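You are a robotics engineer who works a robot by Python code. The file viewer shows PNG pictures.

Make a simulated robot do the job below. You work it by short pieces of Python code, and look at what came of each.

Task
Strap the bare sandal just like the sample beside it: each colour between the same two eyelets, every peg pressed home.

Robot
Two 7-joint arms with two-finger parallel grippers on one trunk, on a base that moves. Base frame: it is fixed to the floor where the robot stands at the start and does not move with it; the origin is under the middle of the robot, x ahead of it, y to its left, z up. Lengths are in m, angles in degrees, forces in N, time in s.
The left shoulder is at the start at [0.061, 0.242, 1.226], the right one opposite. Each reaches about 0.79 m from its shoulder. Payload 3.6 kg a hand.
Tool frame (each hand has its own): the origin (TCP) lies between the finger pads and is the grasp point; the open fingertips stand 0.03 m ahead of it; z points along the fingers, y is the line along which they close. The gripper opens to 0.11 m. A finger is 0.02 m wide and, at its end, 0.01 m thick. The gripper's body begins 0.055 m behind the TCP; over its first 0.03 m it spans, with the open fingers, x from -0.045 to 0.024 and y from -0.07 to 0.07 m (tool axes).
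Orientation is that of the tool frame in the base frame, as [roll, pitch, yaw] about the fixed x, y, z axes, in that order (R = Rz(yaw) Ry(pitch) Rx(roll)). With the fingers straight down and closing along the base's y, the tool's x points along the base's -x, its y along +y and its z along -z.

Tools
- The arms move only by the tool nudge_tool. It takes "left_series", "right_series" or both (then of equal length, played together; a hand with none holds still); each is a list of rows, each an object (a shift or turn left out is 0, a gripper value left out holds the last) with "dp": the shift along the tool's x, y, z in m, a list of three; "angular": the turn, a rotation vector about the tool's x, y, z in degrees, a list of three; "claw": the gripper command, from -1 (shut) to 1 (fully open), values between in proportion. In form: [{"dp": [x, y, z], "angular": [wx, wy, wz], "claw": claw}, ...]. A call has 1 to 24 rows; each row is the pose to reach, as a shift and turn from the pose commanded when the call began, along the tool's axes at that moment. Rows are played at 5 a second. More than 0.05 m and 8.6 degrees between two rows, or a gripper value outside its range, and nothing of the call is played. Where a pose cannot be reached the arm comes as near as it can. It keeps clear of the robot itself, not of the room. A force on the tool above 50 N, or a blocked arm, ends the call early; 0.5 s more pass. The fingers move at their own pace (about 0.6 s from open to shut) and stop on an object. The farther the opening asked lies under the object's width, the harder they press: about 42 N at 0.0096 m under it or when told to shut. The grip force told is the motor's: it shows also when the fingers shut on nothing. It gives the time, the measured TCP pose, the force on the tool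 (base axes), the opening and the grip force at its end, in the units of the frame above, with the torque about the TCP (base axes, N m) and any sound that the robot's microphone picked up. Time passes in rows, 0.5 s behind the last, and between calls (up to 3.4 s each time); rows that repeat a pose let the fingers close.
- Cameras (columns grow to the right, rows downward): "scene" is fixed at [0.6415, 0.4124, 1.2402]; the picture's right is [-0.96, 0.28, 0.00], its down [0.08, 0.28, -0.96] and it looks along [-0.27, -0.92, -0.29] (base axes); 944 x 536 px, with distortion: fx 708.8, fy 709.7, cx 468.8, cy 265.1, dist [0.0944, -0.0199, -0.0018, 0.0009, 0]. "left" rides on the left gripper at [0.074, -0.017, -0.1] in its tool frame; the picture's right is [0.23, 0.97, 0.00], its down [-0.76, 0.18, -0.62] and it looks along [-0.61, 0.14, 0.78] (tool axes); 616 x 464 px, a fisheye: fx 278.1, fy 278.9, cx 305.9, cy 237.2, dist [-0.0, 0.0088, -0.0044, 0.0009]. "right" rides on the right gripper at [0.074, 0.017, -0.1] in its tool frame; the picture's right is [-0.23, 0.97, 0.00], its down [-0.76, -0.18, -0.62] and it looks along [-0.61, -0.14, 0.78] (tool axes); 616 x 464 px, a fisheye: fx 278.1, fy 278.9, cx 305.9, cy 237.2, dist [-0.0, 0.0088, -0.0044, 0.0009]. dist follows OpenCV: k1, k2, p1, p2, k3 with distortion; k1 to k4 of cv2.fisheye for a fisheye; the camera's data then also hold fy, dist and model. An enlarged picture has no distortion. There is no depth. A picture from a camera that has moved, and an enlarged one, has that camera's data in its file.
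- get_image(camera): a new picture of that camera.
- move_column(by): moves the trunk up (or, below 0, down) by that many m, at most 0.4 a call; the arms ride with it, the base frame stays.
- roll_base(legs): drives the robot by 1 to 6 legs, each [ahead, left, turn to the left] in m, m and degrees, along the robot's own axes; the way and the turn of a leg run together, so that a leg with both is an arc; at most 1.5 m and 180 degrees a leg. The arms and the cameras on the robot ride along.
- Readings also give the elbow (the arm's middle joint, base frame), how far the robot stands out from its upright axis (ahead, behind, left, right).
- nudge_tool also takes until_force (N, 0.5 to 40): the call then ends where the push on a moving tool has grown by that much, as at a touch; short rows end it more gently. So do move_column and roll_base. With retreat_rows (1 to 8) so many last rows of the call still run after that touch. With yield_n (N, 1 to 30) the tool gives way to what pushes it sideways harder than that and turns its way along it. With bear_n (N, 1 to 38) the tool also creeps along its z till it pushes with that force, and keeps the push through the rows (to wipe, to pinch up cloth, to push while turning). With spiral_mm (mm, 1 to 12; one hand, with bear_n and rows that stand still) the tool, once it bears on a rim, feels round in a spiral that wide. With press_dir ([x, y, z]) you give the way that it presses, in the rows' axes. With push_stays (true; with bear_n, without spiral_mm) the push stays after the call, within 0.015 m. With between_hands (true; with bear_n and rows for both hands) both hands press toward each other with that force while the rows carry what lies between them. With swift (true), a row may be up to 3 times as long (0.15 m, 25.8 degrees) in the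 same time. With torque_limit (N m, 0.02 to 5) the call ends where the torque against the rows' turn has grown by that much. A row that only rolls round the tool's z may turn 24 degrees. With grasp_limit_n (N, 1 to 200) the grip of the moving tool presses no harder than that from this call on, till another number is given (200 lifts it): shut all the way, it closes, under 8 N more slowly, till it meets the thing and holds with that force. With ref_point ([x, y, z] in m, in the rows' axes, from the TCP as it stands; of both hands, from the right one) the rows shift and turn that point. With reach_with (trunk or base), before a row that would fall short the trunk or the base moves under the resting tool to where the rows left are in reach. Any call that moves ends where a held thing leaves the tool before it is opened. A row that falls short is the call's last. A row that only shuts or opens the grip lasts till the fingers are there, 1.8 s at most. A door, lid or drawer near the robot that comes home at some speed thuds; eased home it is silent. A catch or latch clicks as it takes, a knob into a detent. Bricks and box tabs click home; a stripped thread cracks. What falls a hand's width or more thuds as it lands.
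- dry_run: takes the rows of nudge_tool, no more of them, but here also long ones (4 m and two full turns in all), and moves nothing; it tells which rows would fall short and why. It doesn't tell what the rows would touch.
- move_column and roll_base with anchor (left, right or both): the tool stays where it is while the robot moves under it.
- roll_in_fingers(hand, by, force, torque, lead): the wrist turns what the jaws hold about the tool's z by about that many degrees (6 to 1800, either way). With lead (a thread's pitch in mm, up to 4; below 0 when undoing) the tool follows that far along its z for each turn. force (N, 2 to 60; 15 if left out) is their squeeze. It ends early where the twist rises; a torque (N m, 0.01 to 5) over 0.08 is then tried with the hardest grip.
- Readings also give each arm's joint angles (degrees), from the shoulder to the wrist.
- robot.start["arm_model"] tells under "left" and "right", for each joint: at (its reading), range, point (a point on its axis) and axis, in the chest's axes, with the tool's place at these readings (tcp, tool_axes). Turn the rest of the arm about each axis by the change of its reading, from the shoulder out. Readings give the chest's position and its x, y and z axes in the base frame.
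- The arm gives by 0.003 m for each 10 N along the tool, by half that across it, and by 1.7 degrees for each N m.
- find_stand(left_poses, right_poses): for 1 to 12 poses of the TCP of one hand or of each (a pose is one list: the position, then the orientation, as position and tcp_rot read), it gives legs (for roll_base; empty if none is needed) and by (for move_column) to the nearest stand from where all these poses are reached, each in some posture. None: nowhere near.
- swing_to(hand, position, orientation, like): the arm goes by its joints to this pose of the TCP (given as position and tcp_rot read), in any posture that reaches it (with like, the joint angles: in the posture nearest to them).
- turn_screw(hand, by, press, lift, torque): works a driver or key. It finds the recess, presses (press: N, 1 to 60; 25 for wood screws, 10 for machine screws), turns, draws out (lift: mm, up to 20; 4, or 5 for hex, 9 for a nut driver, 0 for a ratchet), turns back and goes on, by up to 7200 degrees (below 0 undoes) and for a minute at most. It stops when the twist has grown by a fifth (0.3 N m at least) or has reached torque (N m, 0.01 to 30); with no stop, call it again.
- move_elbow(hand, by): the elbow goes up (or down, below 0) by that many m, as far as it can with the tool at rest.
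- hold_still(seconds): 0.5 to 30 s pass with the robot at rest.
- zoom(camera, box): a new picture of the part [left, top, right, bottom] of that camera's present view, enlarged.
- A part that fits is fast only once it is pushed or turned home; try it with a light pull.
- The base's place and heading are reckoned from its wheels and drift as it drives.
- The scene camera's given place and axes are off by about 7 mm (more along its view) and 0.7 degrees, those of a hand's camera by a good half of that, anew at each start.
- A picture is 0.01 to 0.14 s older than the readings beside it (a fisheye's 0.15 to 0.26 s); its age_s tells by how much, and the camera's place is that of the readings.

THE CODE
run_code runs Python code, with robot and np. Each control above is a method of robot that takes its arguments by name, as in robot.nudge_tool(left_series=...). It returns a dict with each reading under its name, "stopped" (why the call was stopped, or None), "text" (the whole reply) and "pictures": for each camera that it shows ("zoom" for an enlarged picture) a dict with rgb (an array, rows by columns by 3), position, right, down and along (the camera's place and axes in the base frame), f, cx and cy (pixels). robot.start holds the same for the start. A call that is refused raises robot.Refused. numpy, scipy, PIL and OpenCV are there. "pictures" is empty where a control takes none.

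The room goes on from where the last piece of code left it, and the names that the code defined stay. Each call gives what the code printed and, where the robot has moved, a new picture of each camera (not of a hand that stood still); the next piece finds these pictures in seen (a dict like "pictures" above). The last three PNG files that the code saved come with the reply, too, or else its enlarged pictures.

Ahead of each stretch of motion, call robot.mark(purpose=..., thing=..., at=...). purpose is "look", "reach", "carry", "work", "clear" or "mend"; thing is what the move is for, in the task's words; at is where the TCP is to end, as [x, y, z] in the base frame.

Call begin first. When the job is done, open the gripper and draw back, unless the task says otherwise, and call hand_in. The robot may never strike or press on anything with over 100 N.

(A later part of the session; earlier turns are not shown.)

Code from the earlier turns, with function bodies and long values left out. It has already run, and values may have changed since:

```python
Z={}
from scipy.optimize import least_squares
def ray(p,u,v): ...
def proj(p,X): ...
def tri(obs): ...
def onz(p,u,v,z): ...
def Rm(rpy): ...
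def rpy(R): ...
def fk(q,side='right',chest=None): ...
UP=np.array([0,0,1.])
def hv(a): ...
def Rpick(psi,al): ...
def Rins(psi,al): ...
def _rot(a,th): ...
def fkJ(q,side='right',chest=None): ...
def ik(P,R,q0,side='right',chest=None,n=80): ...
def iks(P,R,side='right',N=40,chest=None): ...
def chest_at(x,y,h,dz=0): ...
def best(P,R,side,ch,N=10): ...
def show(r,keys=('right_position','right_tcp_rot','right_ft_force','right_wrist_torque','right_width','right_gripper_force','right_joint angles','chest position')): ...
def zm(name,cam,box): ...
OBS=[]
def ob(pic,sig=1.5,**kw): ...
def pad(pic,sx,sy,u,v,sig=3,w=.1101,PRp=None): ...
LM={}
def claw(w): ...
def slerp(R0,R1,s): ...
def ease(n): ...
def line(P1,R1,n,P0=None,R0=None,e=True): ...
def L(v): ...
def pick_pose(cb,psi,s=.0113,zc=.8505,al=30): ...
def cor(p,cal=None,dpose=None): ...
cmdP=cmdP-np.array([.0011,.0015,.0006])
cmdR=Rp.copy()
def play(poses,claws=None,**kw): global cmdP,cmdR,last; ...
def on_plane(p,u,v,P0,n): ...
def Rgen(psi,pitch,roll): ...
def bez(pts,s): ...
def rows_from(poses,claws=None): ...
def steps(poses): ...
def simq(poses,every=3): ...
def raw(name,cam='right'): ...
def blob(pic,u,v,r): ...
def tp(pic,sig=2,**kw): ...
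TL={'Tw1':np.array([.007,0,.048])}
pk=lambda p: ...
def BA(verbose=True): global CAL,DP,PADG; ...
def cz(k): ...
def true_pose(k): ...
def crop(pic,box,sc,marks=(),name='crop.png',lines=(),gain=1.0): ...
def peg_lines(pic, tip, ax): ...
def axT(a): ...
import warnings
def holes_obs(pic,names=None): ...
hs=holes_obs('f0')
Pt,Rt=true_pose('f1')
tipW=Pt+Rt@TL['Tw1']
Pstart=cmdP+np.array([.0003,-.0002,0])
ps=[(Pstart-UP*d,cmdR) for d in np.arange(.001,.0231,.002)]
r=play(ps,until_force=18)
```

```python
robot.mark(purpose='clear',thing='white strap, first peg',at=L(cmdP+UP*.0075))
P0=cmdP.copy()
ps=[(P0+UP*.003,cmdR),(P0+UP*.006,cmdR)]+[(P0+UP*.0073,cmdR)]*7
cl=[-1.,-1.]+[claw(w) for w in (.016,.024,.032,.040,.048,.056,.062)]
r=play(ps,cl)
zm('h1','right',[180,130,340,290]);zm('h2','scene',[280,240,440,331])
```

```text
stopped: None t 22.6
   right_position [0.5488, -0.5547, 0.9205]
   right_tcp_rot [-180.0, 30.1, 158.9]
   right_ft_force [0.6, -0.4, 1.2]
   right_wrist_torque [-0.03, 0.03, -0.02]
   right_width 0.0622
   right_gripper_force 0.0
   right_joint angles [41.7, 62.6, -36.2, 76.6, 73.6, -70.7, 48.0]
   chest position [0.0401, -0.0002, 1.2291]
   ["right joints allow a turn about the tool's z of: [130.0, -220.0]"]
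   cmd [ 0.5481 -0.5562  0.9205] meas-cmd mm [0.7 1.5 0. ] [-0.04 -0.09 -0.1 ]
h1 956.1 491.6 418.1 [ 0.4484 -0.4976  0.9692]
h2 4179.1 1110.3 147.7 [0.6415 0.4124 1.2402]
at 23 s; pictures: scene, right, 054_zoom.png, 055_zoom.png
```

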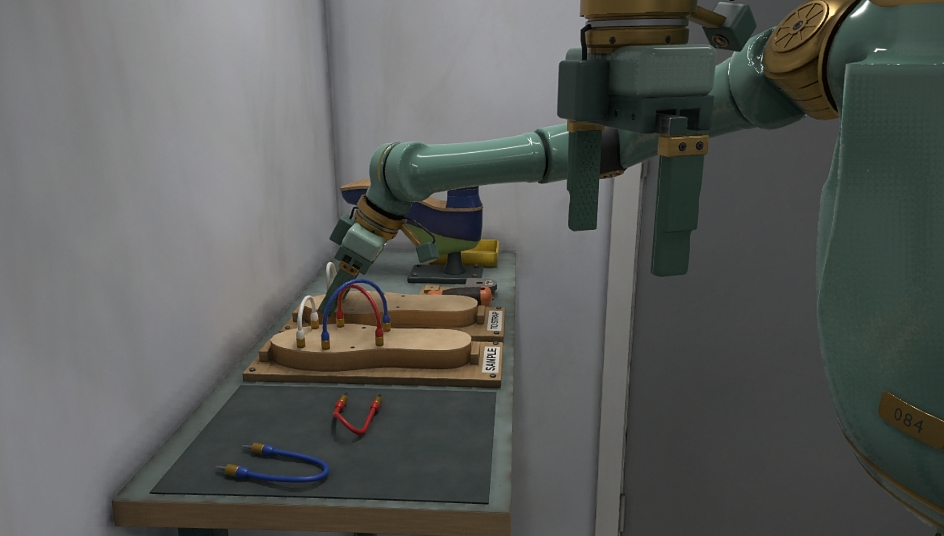

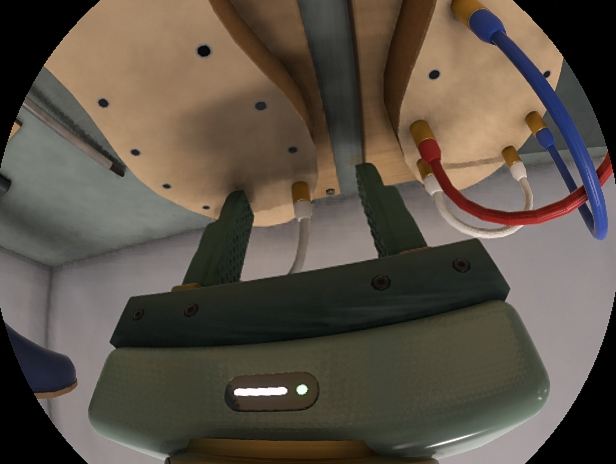

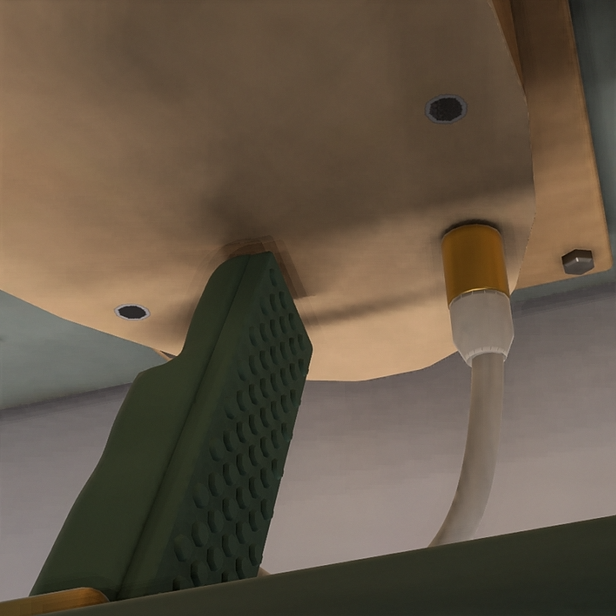

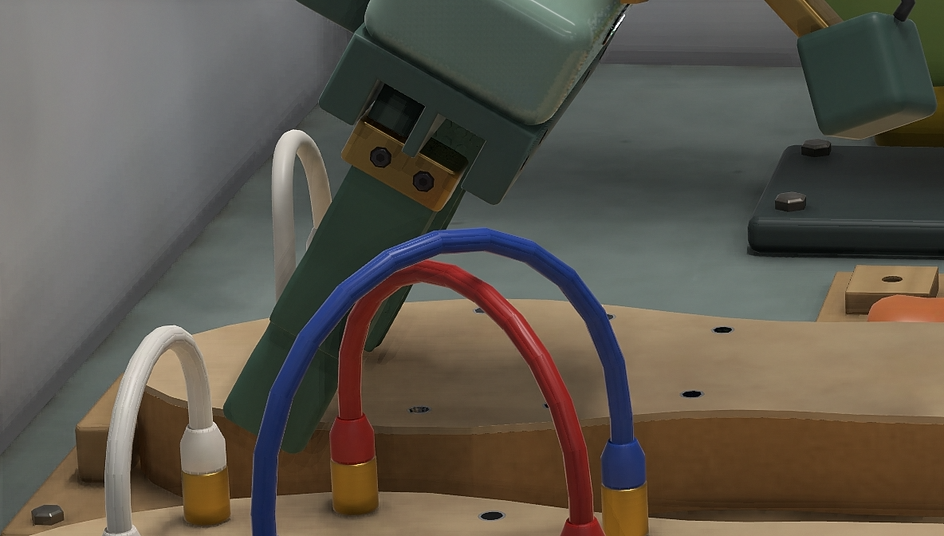

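```python
H=hv(-21);Vv=hv(69)
P1=cmdP-H*.032+UP*.016-Vv*.040
robot.mark(purpose='reach',thing='white strap, second peg',at=L(cmdP-Vv*.045+UP*.013))
ss=ease(9)
ps=[(bez([cmdP,cmdP-H*.03+UP*.016,cmdP-H*.034+UP*.016,P1],s),cmdR) for s in ss]
cl=[claw(.062)]*4+[claw(w) for w in (.055,.045,.036,.030,.030)]
r=play(ps,cl)
zm('i1','right',[230,110,390,270]);zm('i2','scene',[280,240,440,331])
```

```text
stopped: None t 24.9
   right_position [0.5042, -0.5806, 0.9366]
   right_tcp_rot [-179.9, 30.2, 158.9]
   right_ft_force [-0.3, -0.5, -0.4]
   right_wrist_torque [0.0, 0.02, 0.02]
   right_width 0.0301
   right_gripper_force 0.0
   right_joint angles [33.4, 73.6, -34.3, 84.3, 78.7, -65.1, 48.0]
   chest position [0.0401, -0.0003, 1.229]
   ["right joints allow a turn about the tool's z of: [120.0, -220.0]"]
   cmd [ 0.5039 -0.5821  0.9365] meas-cmd mm [0.3 1.5 0.1] [-0.15 -0.16 -0.15]
i1 965.1 291.1 493.8 [ 0.4035 -0.5241  0.9841]
i2 4179.1 1110.3 147.7 [0.6415 0.4124 1.2402]
at 25 s; pictures: scene, right, 058_zoom.png, 059_zoom.png
```

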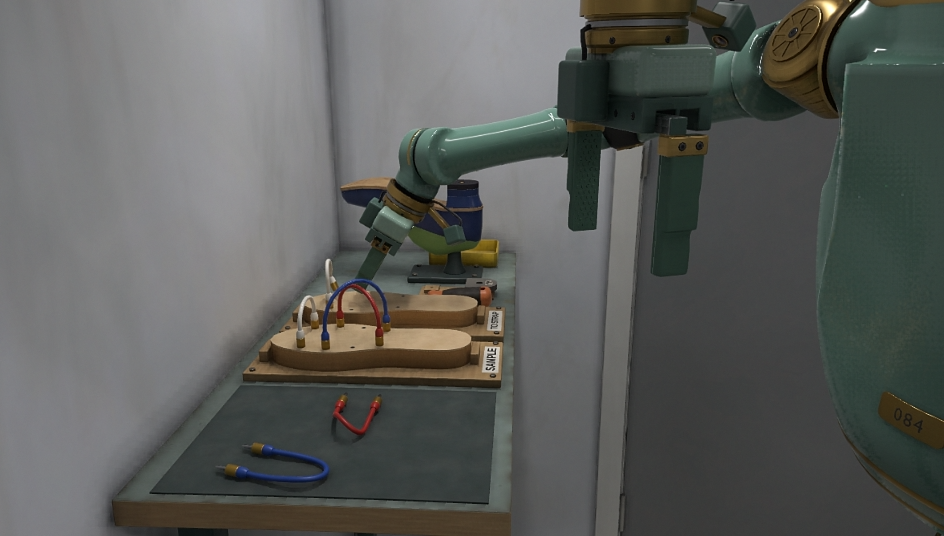

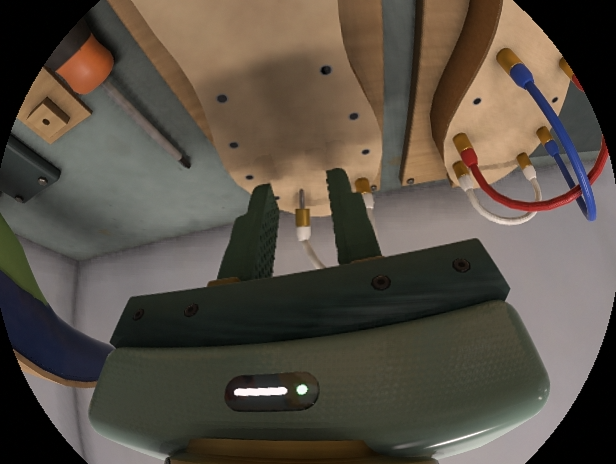

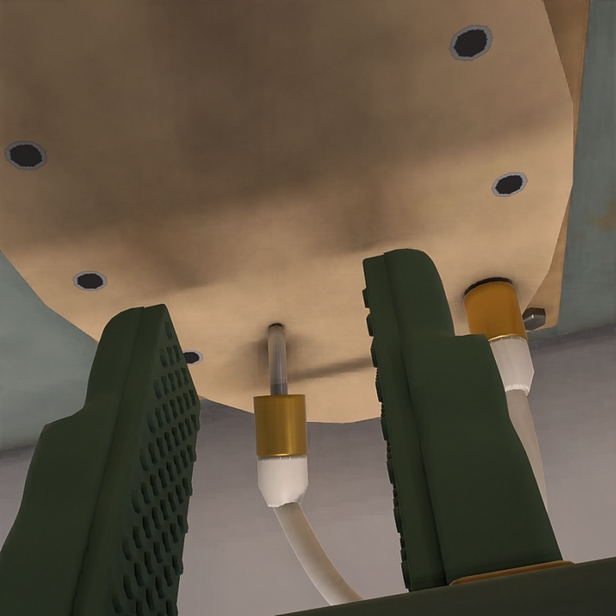

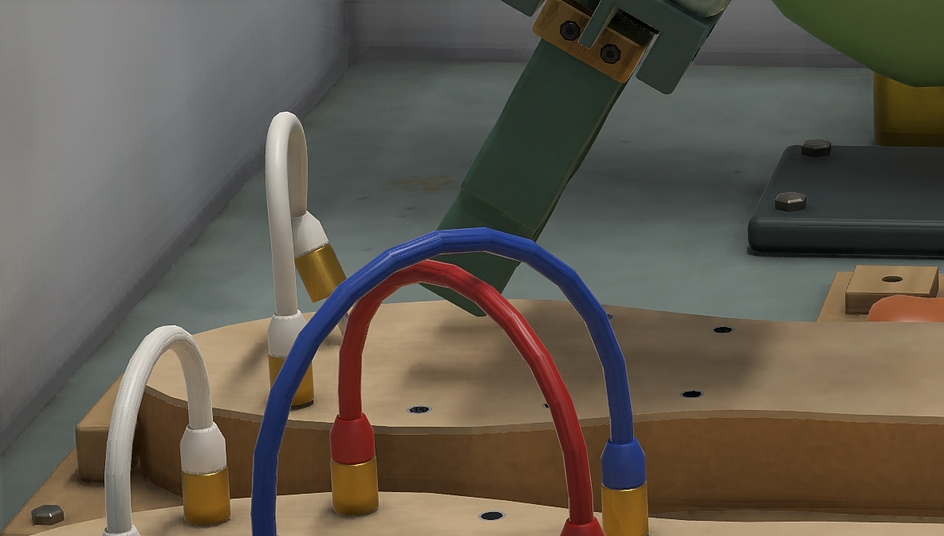

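```python
raw('i0')
zm('i3','right',[335,155,395,215]);zm('i4','right',[435,120,505,190]);zm('i5','right',[268,175,338,245])
```

```text
i3 2298.0 -206.2 761.3 [ 0.4035 -0.5241  0.9841]
i4 1424.0 -720.8 831.4 [ 0.4035 -0.5241  0.9841]
i5 2298.0 332.8 537.8 [ 0.4035 -0.5241  0.9841]
at 25 s; pictures: 061_zoom.png, 062_zoom.png, 063_zoom.png
```

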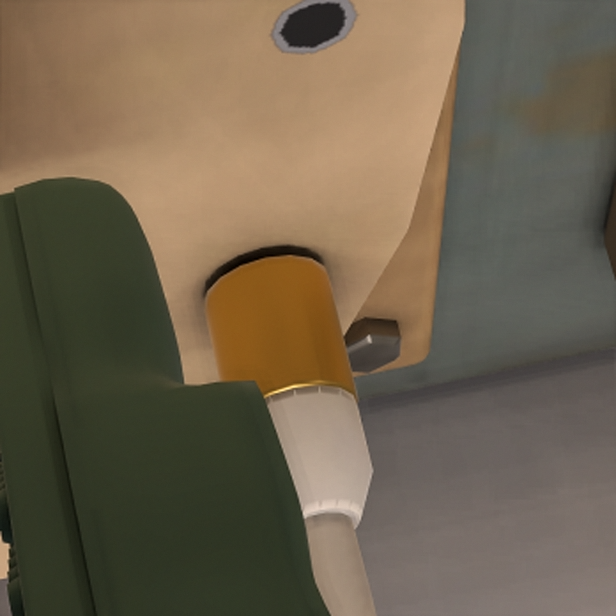

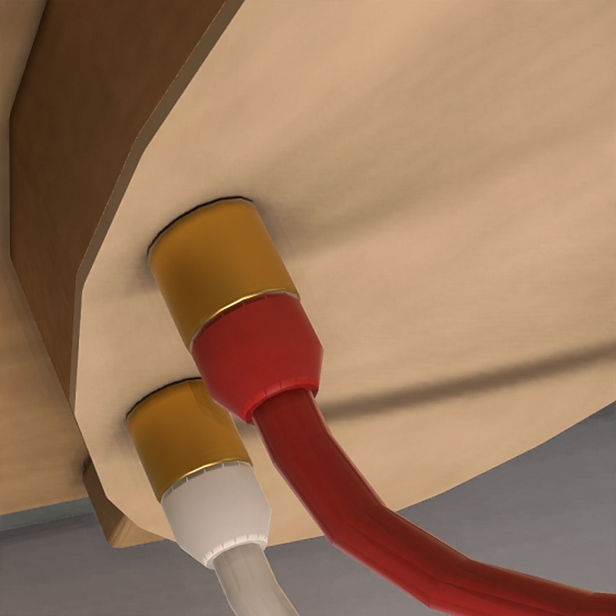

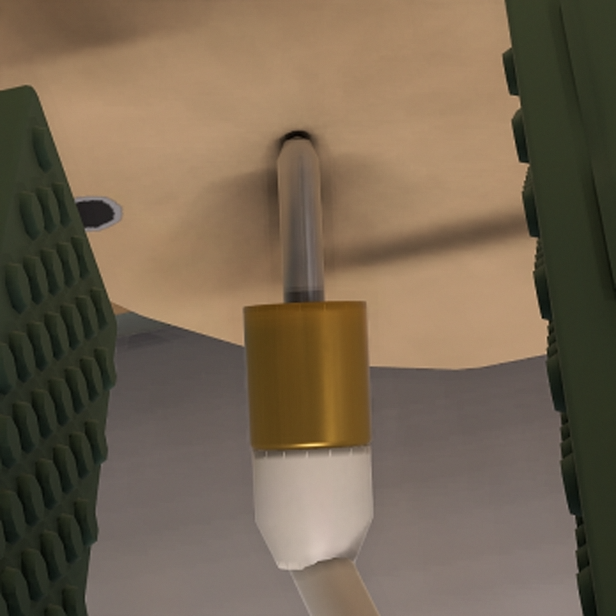

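```python
hs=holes_obs('i0',['bL4','bL3','bL2','bR4','bR3','bR2','sR3']);print(hs);ob('i0',.4,**hs)
hs=holes_obs('i1',['bL3','bL2','bR3','bR2']);print(hs);ob('i1',1,**hs)
BA(False)
SS={'tip':0,'cb':.0135,'ct':.0255,'bt':.0365}
def fit_peg(obs,tipz=None,init=None,sz=.0004):
    # obs: (pic,key,u,v,sig)
    C={o[0]:cz(o[0]) for o in obs}
    def un(x):
        a=np.array([x[3],x[4],x[5]]);return x[:3],a/np.linalg.norm(a)
    def res(x):
        t,a=un(x);r=[]
        for pic,k,u,v,s in obs: r+=list((proj(C[pic],t-a*SS[k])[0]-[u,v])/s)
        if tipz is not None: r.append((t[2]-tipz)/sz)
        r.append((np.linalg.norm(x[3:])-1)*100)
        return np.array(r)
    s=least_squares(res,init if init is not None else np.r_[.55,-.6,.89,0,0,-1],x_scale=[1e-3]*3+[.05]*3)
    t,a=un(s.x);print('tip',t,'axis',a,'res',s.fun.round(1));return t,a
t2,a2=fit_peg([('i5','tip',296,140,3),('i5','cb',305,306,3),('i5','ct',311,450,3),('i5','bt',319,563,5),
 ('i2','cb',328,293,2),('i2','ct',312,253,2),('i2','bt',298,213,3)],LM['bL1'][2]+.0004)
print('rel L1 (h,v)',(t2-LM['bL1'])@H,(t2-LM['bL1'])@Vv,'axis h,v,up',a2@H,a2@Vv,a2[2])
crop('i2',(260,190,370,350),5,proj(cz('i2'),np.array([t2-a2*s for s in SS.values()])),'i2.png',peg_lines('i2',t2,a2),1.3)
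crop('i5',(200,100,420,600),2,proj(cz('i5'),np.array([t2-a2*s for s in SS.values()])),'i5.png',peg_lines('i5',t2,a2),1.3)
```

```text
{'bL4': (325.19, 69.89), 'bL3': (353.2, 115.92), 'bL2': (364.99, 151.16), 'bR4': (221.55, 98.23), 'bR3': (233.5, 144.67), 'bR2': (249.84, 177.28), 'sR3': (476.61, 100.88)}
{'bL3': (469.98, 42.53), 'bL2': (508.63, 184.21), 'bR2': (89.62, 280.37)}
scene [-7.8 -1.2  0.6] [0.15 0.28 0.28]
right [ 2.   4.1 -5.3] [0.11 0.06 0.36]
left [-3.8 -0.5 -6. ] [ 0.11 -0.11  0.19]
pad [0.0098 0.0007 0.0297] cost 47.131307194269546 324
  big ('a4', 'pad', 1, 1, 3) [6.9596 3.7691]
  big ('c2', 'pad', -1, 1, 3) [10.218   1.5226]
tip [ 0.5465 -0.6016  0.888 ] axis [-0.303   0.2647 -0.9155] res [ 0.1  0.5 -0.2 -1.2  0.2 -1.6 -0.2  2.5  0.7  0.2 -0.5 -1.7 -1.3 -1.2 -0.7 -0. ]
rel L1 (h,v) -0.003554351844438118 -0.04228408918672947 axis h,v,up -0.37769919848155803 0.13856810761975752 -0.9155010622697649
at 25 s; pictures: i2.png, i5.png
```

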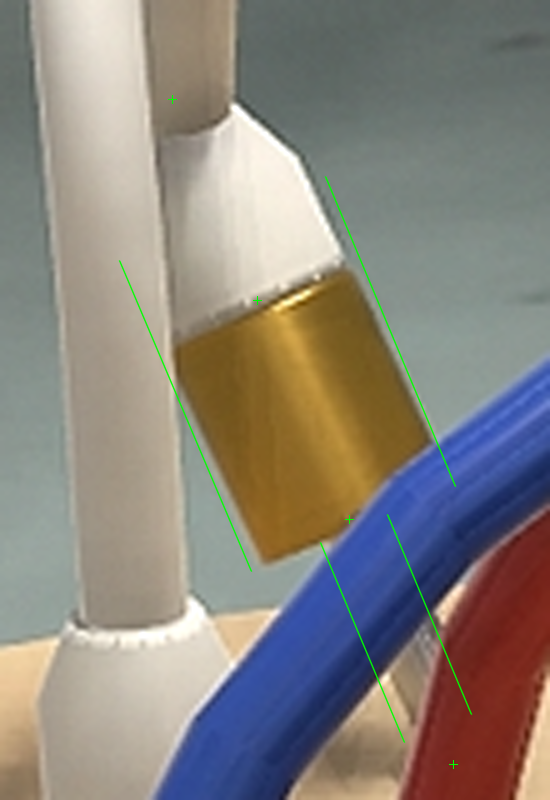

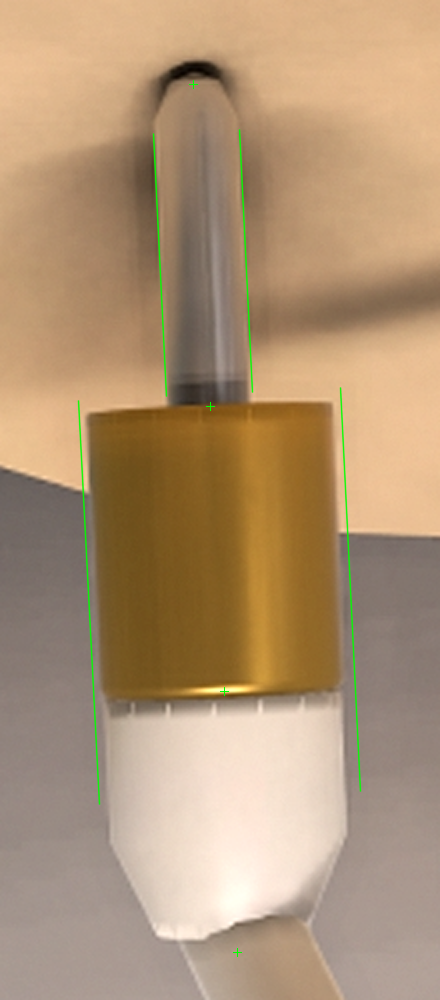

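```python
def grip_frame(a,ydir,al):
    y=ydir-(ydir@a)*a;y/=np.linalg.norm(y)
    z=a*np.cos(np.radians(al))-np.cross(y,a)*np.sin(np.radians(al))
    return np.stack([np.cross(y,z),y,z],1)
def tip_in_tool(al,perp=.006,clr=.002):
    a=axT(al);n=np.array([-a[2],0,a[0]]);return np.array([.01,0,.03])+perp*n+(clr+.0135)*a
al2=42
Rg=grip_frame(a2,Vv,al2);tT=tip_in_tool(al2)
Pt,Rt=true_pose('i1');off=Pt-cmdP;print('true-cmd',off,tT)
Pg=t2-Rg@tT-off
print(Pg,rpy(Rg))
ss=ease(8)
ps=[(bez([cmdP,Pg-H*.022+UP*.006,Pg],s),slerp(cmdR,Rg,min(1,s*1.3))) for s in ss]
print(steps(ps))
robot.mark(purpose='reach',thing='white strap, second peg',at=L(Pg))
r=play(ps,[claw(.024)]*8)
zm('j1','right',[250,135,360,245]);zm('j2','scene',[280,240,440,331])
```

```text
true-cmd [ 0.0002  0.0022 -0.0005] [0.0159 0.     0.0455]
[ 0.5438 -0.6094  0.9363] [172.2035  19.2184 153.3649]
(np.float64(0.009453411217212456), np.float64(3.260577019338577))
stopped: None t 26.9
   right_position [0.5434, -0.6091, 0.9346]
   right_tcp_rot [172.4, 19.1, 153.4]
   right_ft_force [1.0, 0.6, 0.7]
   right_wrist_torque [-0.03, 0.04, 0.0]
   right_width 0.024
   right_gripper_force 0.0
   right_joint angles [53.4, 58.4, -34.0, 53.3, 91.3, -83.5, 32.7]
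   chest position [0.0403, -0.0003, 1.229]
   ["right joints allow a turn about the tool's z of: [140.0, -200.0]"]
   cmd [ 0.5438 -0.6094  0.9363] meas-cmd mm [-0.4  0.3 -1.7] [-0.11  0.19 -0.03]
j1 1466.3 312.9 572.5 [ 0.452  -0.5586  1.0052]
j2 4179.1 1110.3 147.7 [0.6415 0.4124 1.2402]
at 27 s; pictures: scene, right, 065_zoom.png, 066_zoom.png
```

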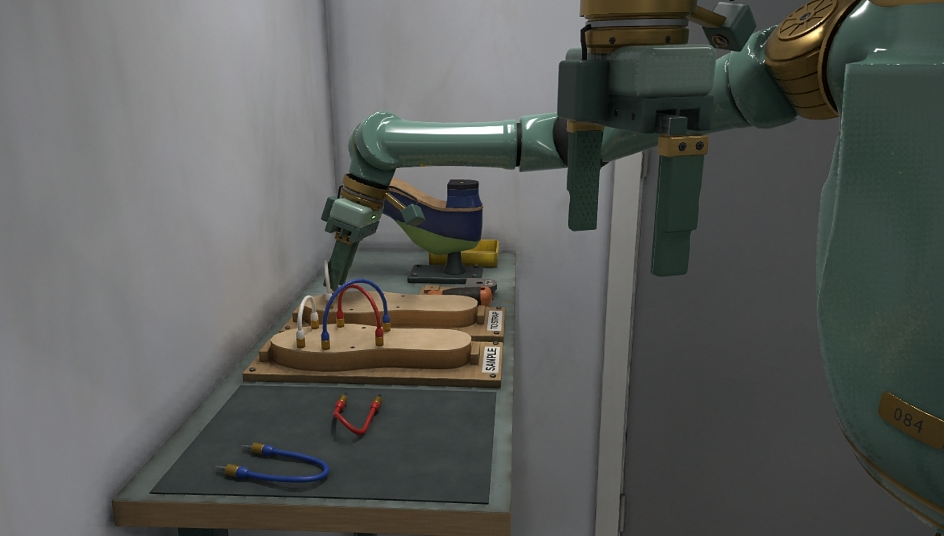

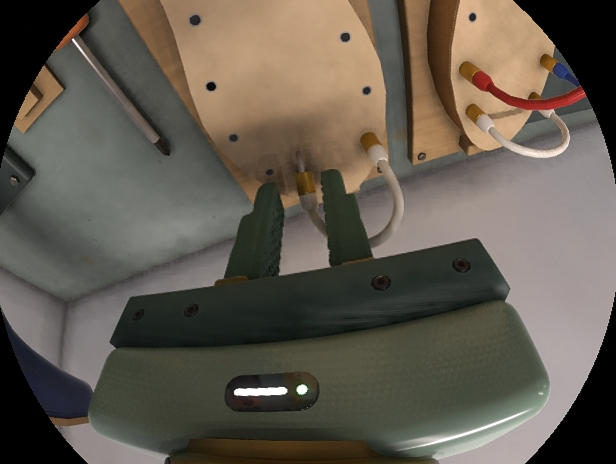

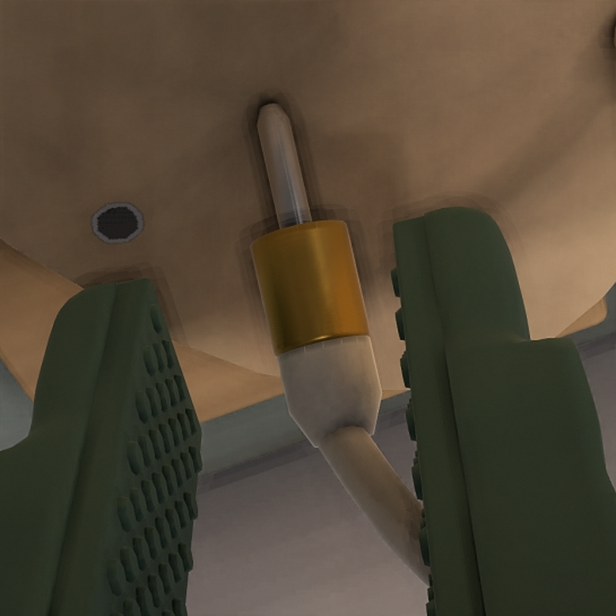

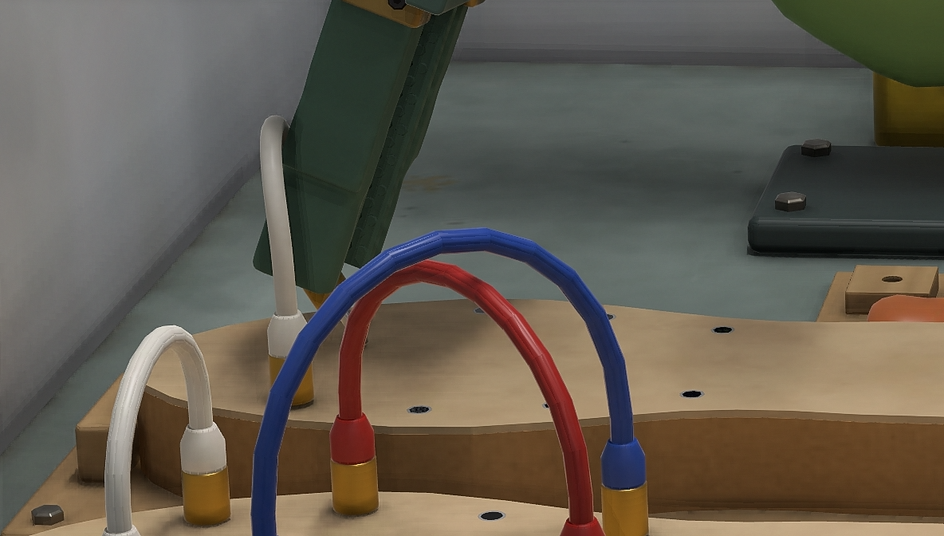

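```python
raw('j0')
hs=holes_obs('j0',['bL3','bL2','bR4','bR3','bR2','bR1','sR3']);print(hs);ob('j0',.4,**hs)
ob('j1',1,bR1=(117.5,222.5))
BA(False)
t2b,a2b=fit_peg([('j1','tip',271,106,3),('j1','cb',298,234,3),('j1','ct',322,347,3),('j1','bt',346,440,6)],.888,init=np.r_[t2,a2])
Pt,Rt=true_pose('j1');print('true-cmd',Pt-cmdP)
print('tool tip',(t2b-Pt)@Rt,'axis',a2b@Rt,np.degrees(np.arctan2(*(a2b@Rt)[[0,2]])),'planned',tT)
crop('j2',(240,200,380,350),5,proj(cz('j2'),np.array([t2b-a2b*s for s in SS.values()])),'j2.png',peg_lines('j2',t2b,a2b),1.5)
```

```text
{'bL3': (344.73, 36.82), 'bL2': (366.22, 90.26), 'bR4': (194.61, 19.75), 'bR3': (210.62, 85.98), 'bR2': (233.08, 137.71), 'sR3': (472.04, 16.82)}
scene [-7.9 -1.4  0.4] [0.13 0.28 0.28]
right [ 2.1  4.1 -5.4] [0.13 0.05 0.38]
left [-3.8 -0.5 -6.1] [ 0.1  -0.11  0.2 ]
pad [0.0098 0.0008 0.0297] cost 51.781835646509144 344
  big ('a4', 'pad', 1, 1, 3) [6.9678 3.6592]
  big ('c2', 'pad', -1, 1, 3) [10.3474  1.2811]
tip [ 0.5434 -0.5996  0.888 ] axis [-0.6418  0.3809 -0.6655] res [-0.2 -0.1  0.2  0.4  0.2 -0.5 -0.4  0.5  0.   0. ]
true-cmd [-0.0003  0.0007 -0.0012]
tool tip [0.0192 0.0023 0.0439] axis [0.921  0.0003 0.3897] 67.06542993775598 planned [0.0159 0.     0.0455]
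at 27 s; pictures: j2.png
```

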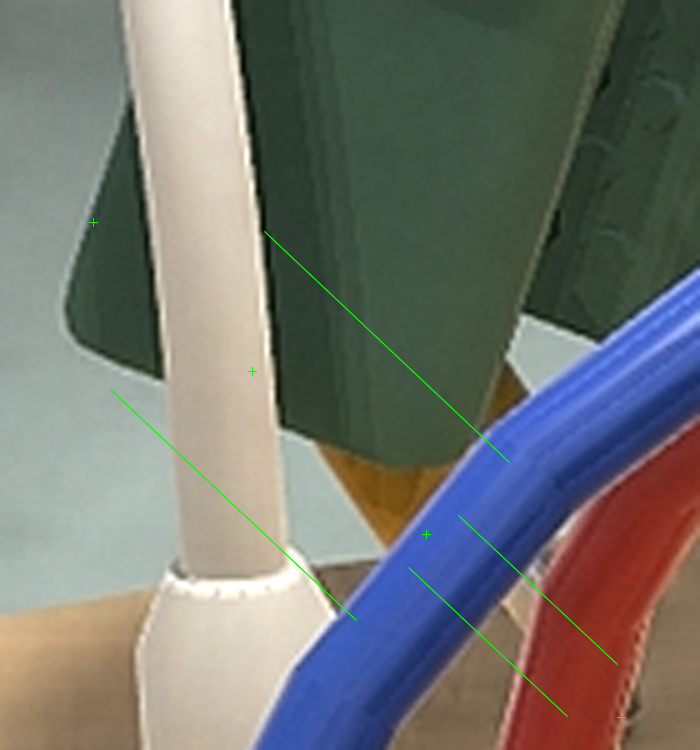

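```python
def fit_peg(obs,tipz=None,init=None,sz=.0004,edges=(),extra=None):
    C={o[0]:cz(o[0]) for o in list(obs)+list(edges)}
    def un(x):
        a=np.array([x[3],x[4],x[5]]);return x[:3],a/np.linalg.norm(a)
    def res(x):
        t,a=un(x);r=[]
        for pic,k,u,v,s in obs: r+=list((proj(C[pic],t-a*SS[k])[0]-[u,v])/s)
        for pic,rad,u,v,s in edges:  # rad signed: + for the right side of the outline as seen with the tip down
            o,d=ray(C[pic],u,v);n=np.cross(a,d);n/=np.linalg.norm(n)
            r.append(((o-t)@n-rad)/s)
        if tipz is not None: r.append((t[2]-tipz)/sz)
        if extra: r+=list(extra(t,a))
        r.append((np.linalg.norm(x[3:])-1)*100)
        return np.array(r)
    s=least_squares(res,init if init is not None else np.r_[.55,-.6,.89,0,0,-1],x_scale=[1e-3]*3+[.05]*3)
    t,a=un(s.x);print('tip',t,'axis',a,'res',s.fun.round(1));return t,a
RC,RP=.00515,.0016
t2b,a2b=fit_peg([('j1','tip',271,106,3),('j1','cb',298,234,3),('j1','ct',322,347,3),('j1','bt',346,440,6)],.888,init=np.r_[t2,a2],
   edges=[('j2',-RC,302.6,288.2,.0002),('j2',-RC,316.6,308.6,.0002),('j2',RC,340.6,270.6,.0003),('j2',RC,345.6,277.6,.0003),('j2',-RP,339.6,319.6,.0003),('j2',-RP,344,324.6,.0003)])
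print('tool tip',(t2b-Pt)@Rt,'axis',a2b@Rt,np.degrees(np.arctan2(*(a2b@Rt)[[0,2]])),'planned',tT)
crop('j2',(240,200,380,350),5,proj(cz('j2'),np.array([t2b-a2b*s for s in SS.values()])),'j2.png',peg_lines('j2',t2b,a2b),1.5)
Pg_,Rg_=true_pose('g2')
for uv,yy in [((802,52),.03),((825,140),.03),((860,150),.004),((895,148),.004),((938,120),.03),((885,22),.03)]:
    print(uv,(on_plane(cz('g2'),*uv,Pg_+Rg_[:,1]*yy,Rg_[:,1])-Pg_)@Rg_)
```

```text
tip [ 0.5436 -0.5997  0.888 ] axis [-0.4639  0.2951 -0.8353] res [-0.1  0.4  0.  -0.4  0.1 -0.7 -0.2  1.3 -0.1  0.5 -0.1  0.2 -0.6  0.2  0.1  0. ]
tool tip [0.0191 0.0022 0.0439] axis [ 0.7896 -0.0265  0.6131] 52.17190691293342 planned [0.0159 0.     0.0455]
(802, 52) [ 0.0628  0.03   -0.1154]
(825, 140) [ 0.0776  0.03   -0.1   ]
(860, 150) [ 0.0865  0.004  -0.0935]
(895, 148) [ 0.0933  0.004  -0.0983]
(938, 120) [ 0.0973  0.03   -0.1179]
(885, 22) [ 0.0755  0.03   -0.1315]
at 27 s; pictures: j2.png
```

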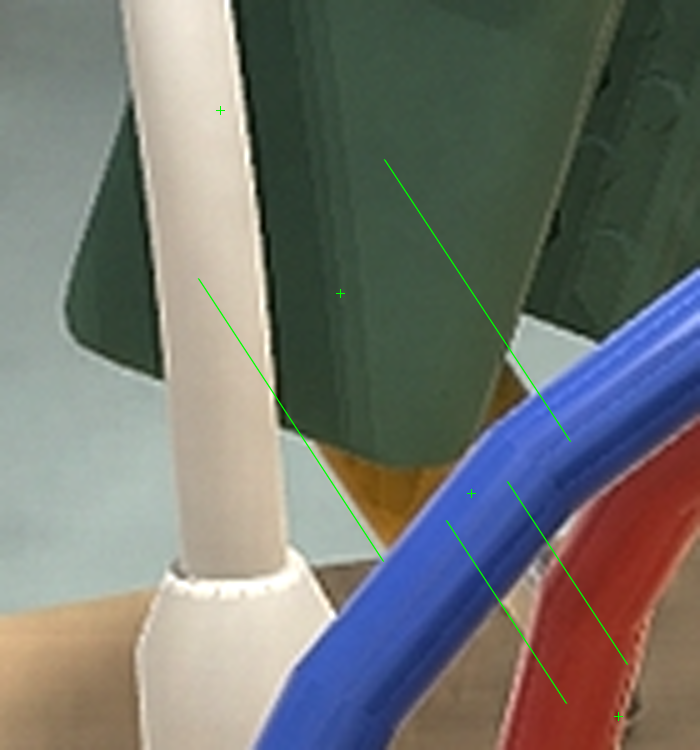

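```python
P1=cmdP+cmdR@np.array([0,.002,0])
r=play([(P1,cmdR),(P1,cmdR),(P1,cmdR),(P1,cmdR)],[claw(.016),-1.,-1.,-1.])
zm('k1','right',[250,130,360,240]);zm('k2','scene',[280,240,440,331])
```

```text
stopped: None t 28.3
   right_position [0.5439, -0.6065, 0.9365]
   right_tcp_rot [172.4, 19.1, 153.4]
   right_ft_force [0.0, 1.1, 1.2]
   right_wrist_torque [0.0, 0.04, 0.02]
   right_width 0.0091
   right_gripper_force 42.4
   right_joint angles [53.6, 58.1, -34.1, 53.2, 91.1, -83.7, 33.0]
   chest position [0.04, -0.0001, 1.229]
   ["right joints allow a turn about the tool's z of: [140.0, -200.0]"]
   cmd [ 0.5446 -0.6076  0.9366] meas-cmd mm [-0.7  1.1 -0.1] [-0.11  0.19 -0.03]
k1 1459.8 312.9 600.0 [ 0.454  -0.5562  1.0049]
k2 4179.1 1110.3 147.7 [0.6415 0.4124 1.2402]
at 28 s; pictures: scene, right, 069_zoom.png, 070_zoom.png
```

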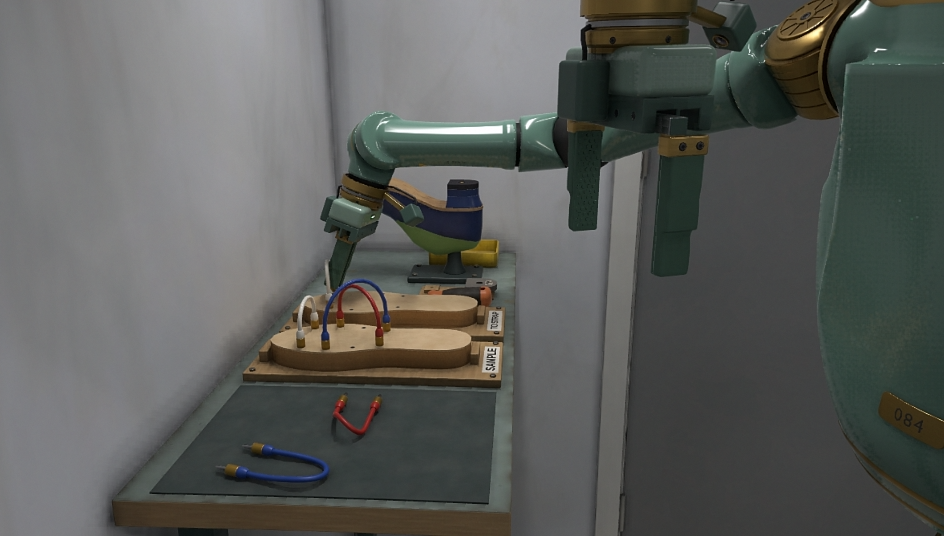

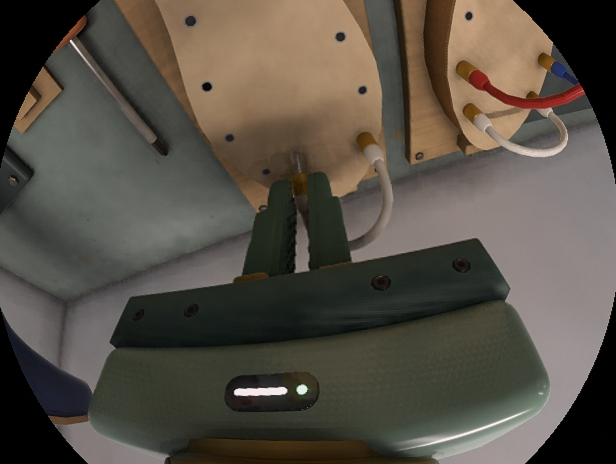

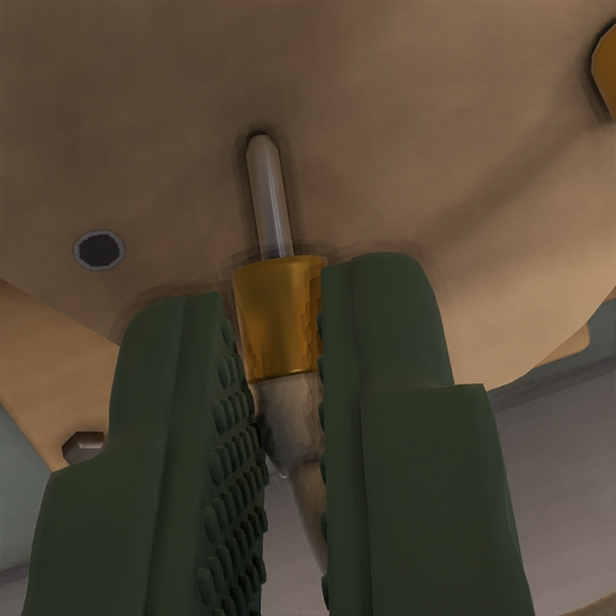

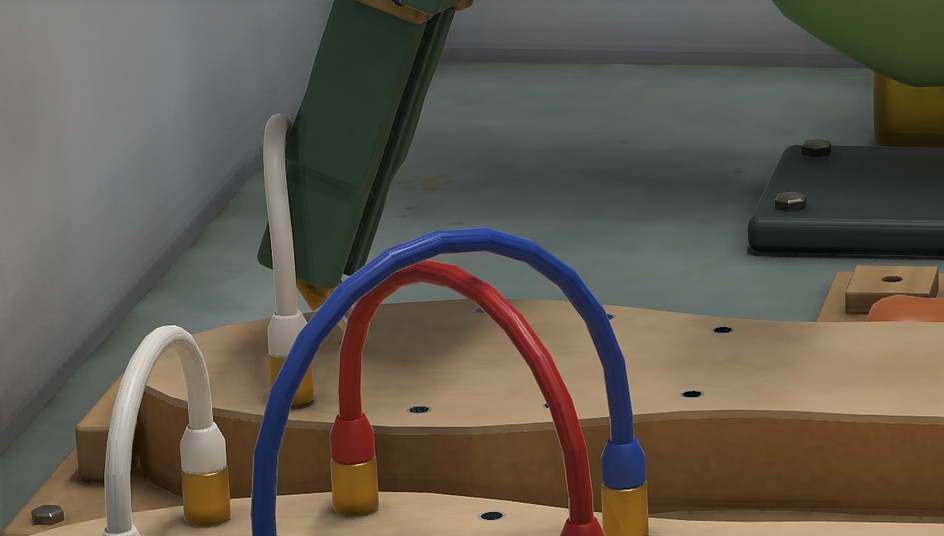

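```python
raw('k0')
hs=holes_obs('k0',['bL3','bL2','bR4','bR3','bR2','sR3']);ob('k0',.4,**hs);ob('k1',1,bR1=(99,249))
BA(False)
Pt,Rt=true_pose('k1');print('true-cmd',Pt-cmdP)
t2c,a2c=fit_peg([('k1','tip',260,138,3),('k1','cb',281,268,3),('k1','ct',297,382,4)],.888,init=np.r_[t2b,a2b],
   edges=[('k2',-RC,299,285,.0003),('k2',-RC,314,309,.0003)],extra=lambda t,a:[a@Rt[:,1]/.02])
tT=(t2c-Pt)@Rt;aT=a2c@Rt;al2=np.degrees(np.arctan2(aT[0],aT[2]));print(tT,aT,al2)
off=Pt-cmdP
Ri2=Rins(-21,al2)
tip0=cmdP+cmdR@tT;tip1=LM['bR1']+UP*.013-off
ps=[]
for s in ease(10):
    R=slerp(cmdR,Ri2,s);t=bez([tip0,tip0+UP*.013,tip1],s);ps.append((t-R@tT,R))
print(steps(ps));simq(ps,5)
print('cam housing z',(ps[-1][0]+Ri2@[.0933,.017,-.0983]))
robot.mark(purpose='carry',thing='white strap, second peg to the right toe eyelet',at=L(ps[-1][0]-UP*.026))
r=play(ps)
zm('m1','right',[250,115,360,225]);zm('m2','scene',[280,240,440,331])
```

```text
scene [-8.  -1.3  0.6] [0.14 0.3  0.28]
right [ 2.1  4.1 -5.4] [0.12 0.04 0.39]
left [-3.8 -0.5 -6.1] [ 0.11 -0.11  0.2 ]
pad [0.0098 0.0007 0.0297] cost 54.30952500365035 364
  big ('a4', 'pad', 1, 1, 3) [6.8596 3.6773]
  big ('c2', 'pad', -1, 1, 3) [10.192  1.49 ]
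true-cmd [-0.0001  0.0008 -0.0004]
tip [ 0.5447 -0.5994  0.8883] axis [-0.4264  0.3256 -0.8439] res [-0.4  1.  -0.3 -0.7  0.5 -1.2 -0.   0.4  0.8  0.8  0. ]
[0.0186 0.0008 0.0447] [0.7744 0.0162 0.6325] 50.759572031197344
(np.float64(0.0040599151481397686), np.float64(4.968298312095825))
0 [ 53.  59. -34.  54.  91. -83.  33.] 0.0001 el [ 0.2  -0.5   1.12] wr [ 0.48 -0.6   1.11]
5 [ 32.  72. -31.  79.  73. -52.  42.] 0.0 el [ 0.13 -0.53  1.14] wr [ 0.41 -0.57  1.09]
9 [ 21.  75. -28.  84.  52. -36.  54.] 0.0002 el [ 0.11 -0.54  1.14] wr [ 0.38 -0.56  1.06]
cam housing z [ 0.4016 -0.5504  0.9338]
stopped: None t 30.9
   right_position [0.5226, -0.6149, 0.9444]
   right_tcp_rot [179.9, 50.9, 158.9]
   right_ft_force [0.4, 0.5, 0.3]
   right_wrist_torque [0.01, 0.01, 0.0]
   right_width 0.009
   right_gripper_force 42.2
   right_joint angles [21.7, 76.3, -30.6, 84.7, 50.8, -35.7, 56.1]
   chest position [0.0402, -0.0004, 1.2289]
   ["right joints allow a turn about the tool's z of: [290.0, -240.0]"]
   cmd [ 0.5217 -0.6147  0.9439] meas-cmd mm [ 0.9 -0.2  0.5] [ 0.01 -0.15 -0.02]
m1 1427.0 313.1 678.5 [ 0.4116 -0.5524  0.9493]
m2 4179.1 1110.3 147.7 [0.6415 0.4124 1.2402]
at 31 s; pictures: scene, right, 073_zoom.png, 074_zoom.png
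```

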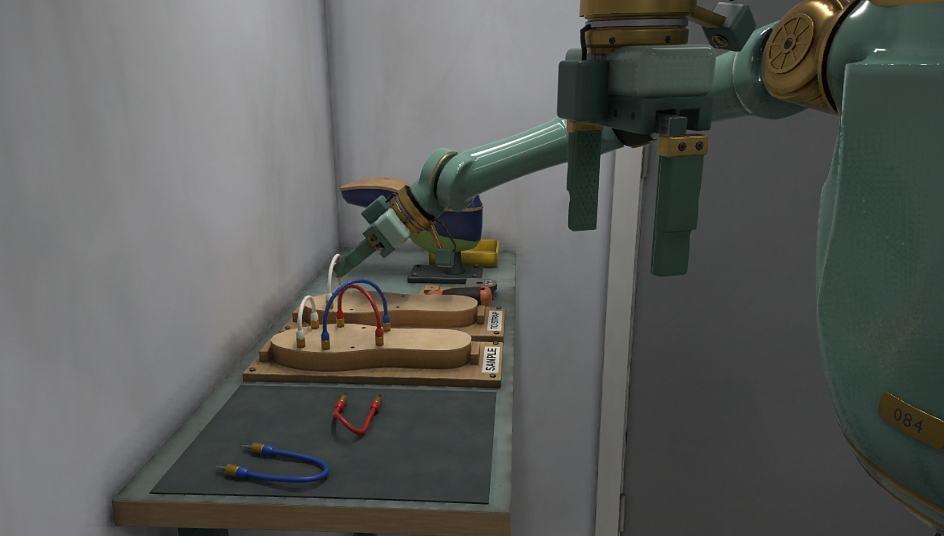

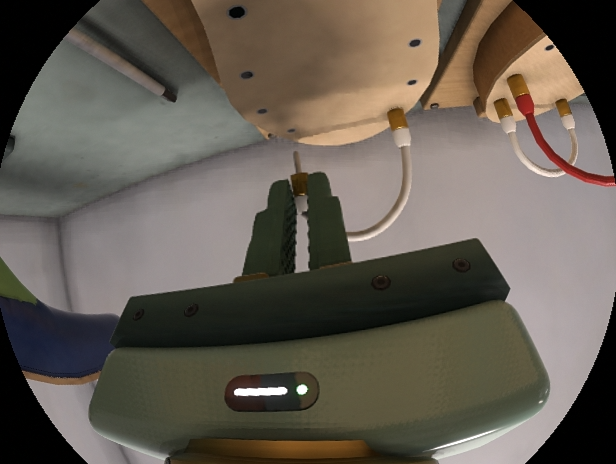

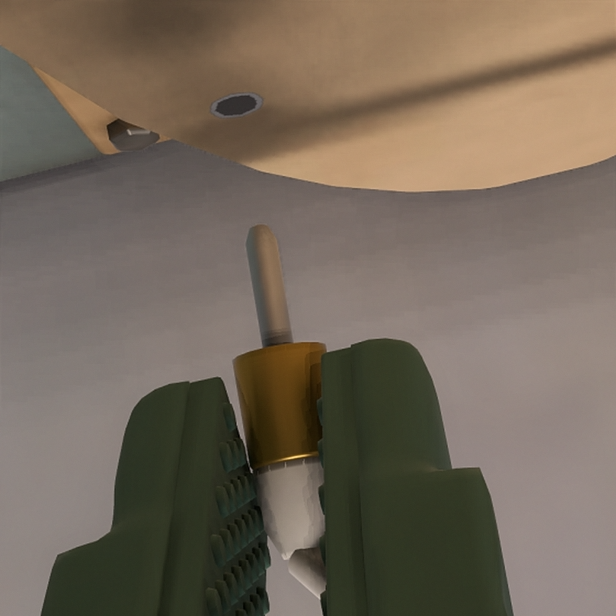

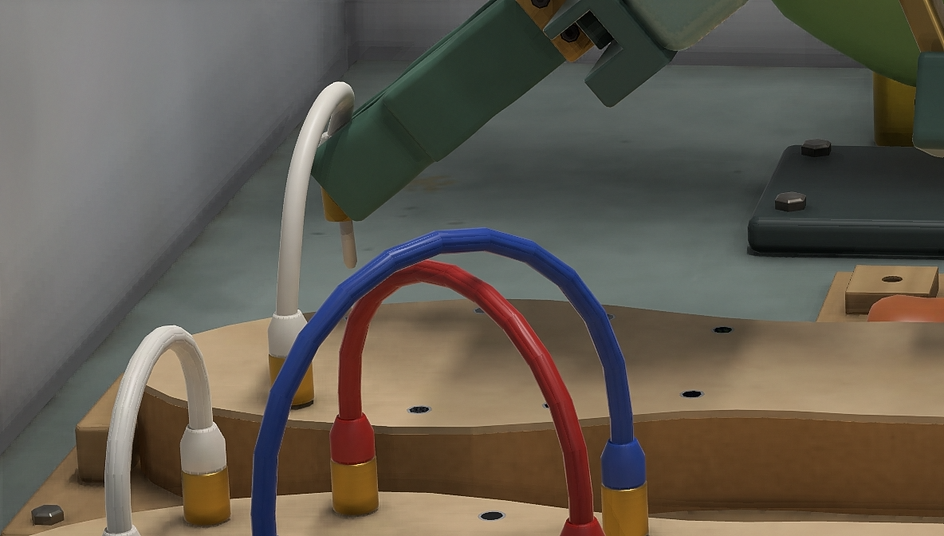

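```python
raw('m0')
hs=holes_obs('m0',['bL3','bL2','bR4','bR3','bR2','sR3']);print(hs);ob('m0',.4,**hs);ob('m1',1,bR1=(237,104))
TL['Tw2']=tT.copy();tp('m1',Tw2=(259.5,225));tp('m2',1.2,Tw2=(351.5,268))
BA(False)
Pt,Rt=true_pose('m1');tipW=Pt+Rt@TL['Tw2'];print('true-cmd',Pt-cmdP,TL['Tw2'],'hole-tip',LM['bR1']-tipW)
crop('m2',(300,170,380,330),5,proj(cz('m2'),np.array([tipW,LM['bR1']])),'m2.png',peg_lines('m2',tipW,-UP),1.5)
crop('m1',(190,70,350,480),2,proj(cz('m1'),np.array([tipW,LM['bR1'],[*tipW[:2],LM['bR1'][2]]])),'m1.png',peg_lines('m1',tipW,-UP),1.5)
```

```text
{'bL3': (414.48, 42.62), 'bL2': (411.57, 81.95), 'bR3': (246.54, 74.64), 'bR2': (261.94, 110.8)}
scene [-7.8 -1.3  0.4] [0.15 0.29 0.28]
right [ 2.   4.2 -5.5] [0.13 0.04 0.38]
left [-3.7 -0.5 -6.3] [ 0.11 -0.11  0.19]
pad [0.0098 0.0008 0.0296] cost 58.1255900639444 387
  big ('a4', 'pad', 1, 1, 3) [6.9077 3.7464]
  big ('c2', 'pad', -1, 1, 3) [10.1918  1.4947]
true-cmd [0.0007 0.0002 0.0003] [0.0194 0.0007 0.044 ] hole-tip [ 0.0002  0.0001 -0.0134]
at 31 s; pictures: m2.png, m1.png
```

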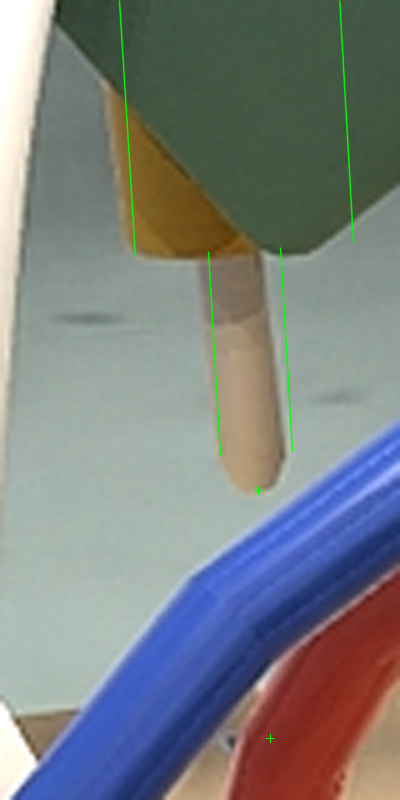

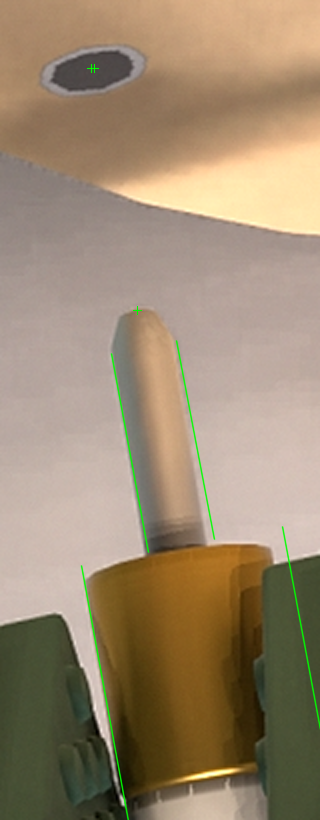

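```python
tT=TL['Tw2'].copy()
tip0=cmdP+cmdR@tT
R2=Rins(-21,al2+2.3)
ps=[]
for s,d in ((.35,.003),(.8,.007),(1,.010),(1,.012)):
    R=slerp(cmdR,R2,s);ps.append((tip0-UP*d-R@tT,R))
for d in np.arange(.014,.0355,.0021): ps.append((tip0-UP*d-R2@tT,R2))
robot.mark(purpose='work',thing='white strap, press the second peg home',at=L(tip0-UP*.027-R2@tT))
r=play(ps,until_force=20)
print('tip z',(np.array(r['right_position'])+Rm(r['right_tcp_rot'])@tT)-LM['bR1'])
zm('n1','right',[250,130,420,300]);zm('n2','scene',[330,230,490,321])
```

```text
stopped: None t 34.2
   right_position [0.5204, -0.6116, 0.9161]
   right_tcp_rot [179.6, 54.2, 158.9]
   right_ft_force [-0.4, 2.1, 12.6]
   right_wrist_torque [-0.08, -0.27, 0.07]
   right_width 0.009
   right_gripper_force 41.6
   right_joint angles [17.0, 72.0, -28.0, 82.0, 38.7, -29.6, 60.6]
   chest position [0.0393, 0.0025, 1.2296]
   ["right joints allow a turn about the tool's z of: [290.0, -300.0]", 'heard: snap']
   cmd [ 0.5201 -0.6141  0.908 ] meas-cmd mm [0.3 2.5 8.1] [-0.19 -1.15  0.22]
tip z [ 0.0002  0.0021 -0.0134]
n1 914.1 195.9 393.4 [ 0.4098 -0.552   0.9122]
n2 4179.1 817.4 206.6 [0.6415 0.4124 1.2402]
at 34 s; pictures: scene, right, 077_zoom.png, 078_zoom.png
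```

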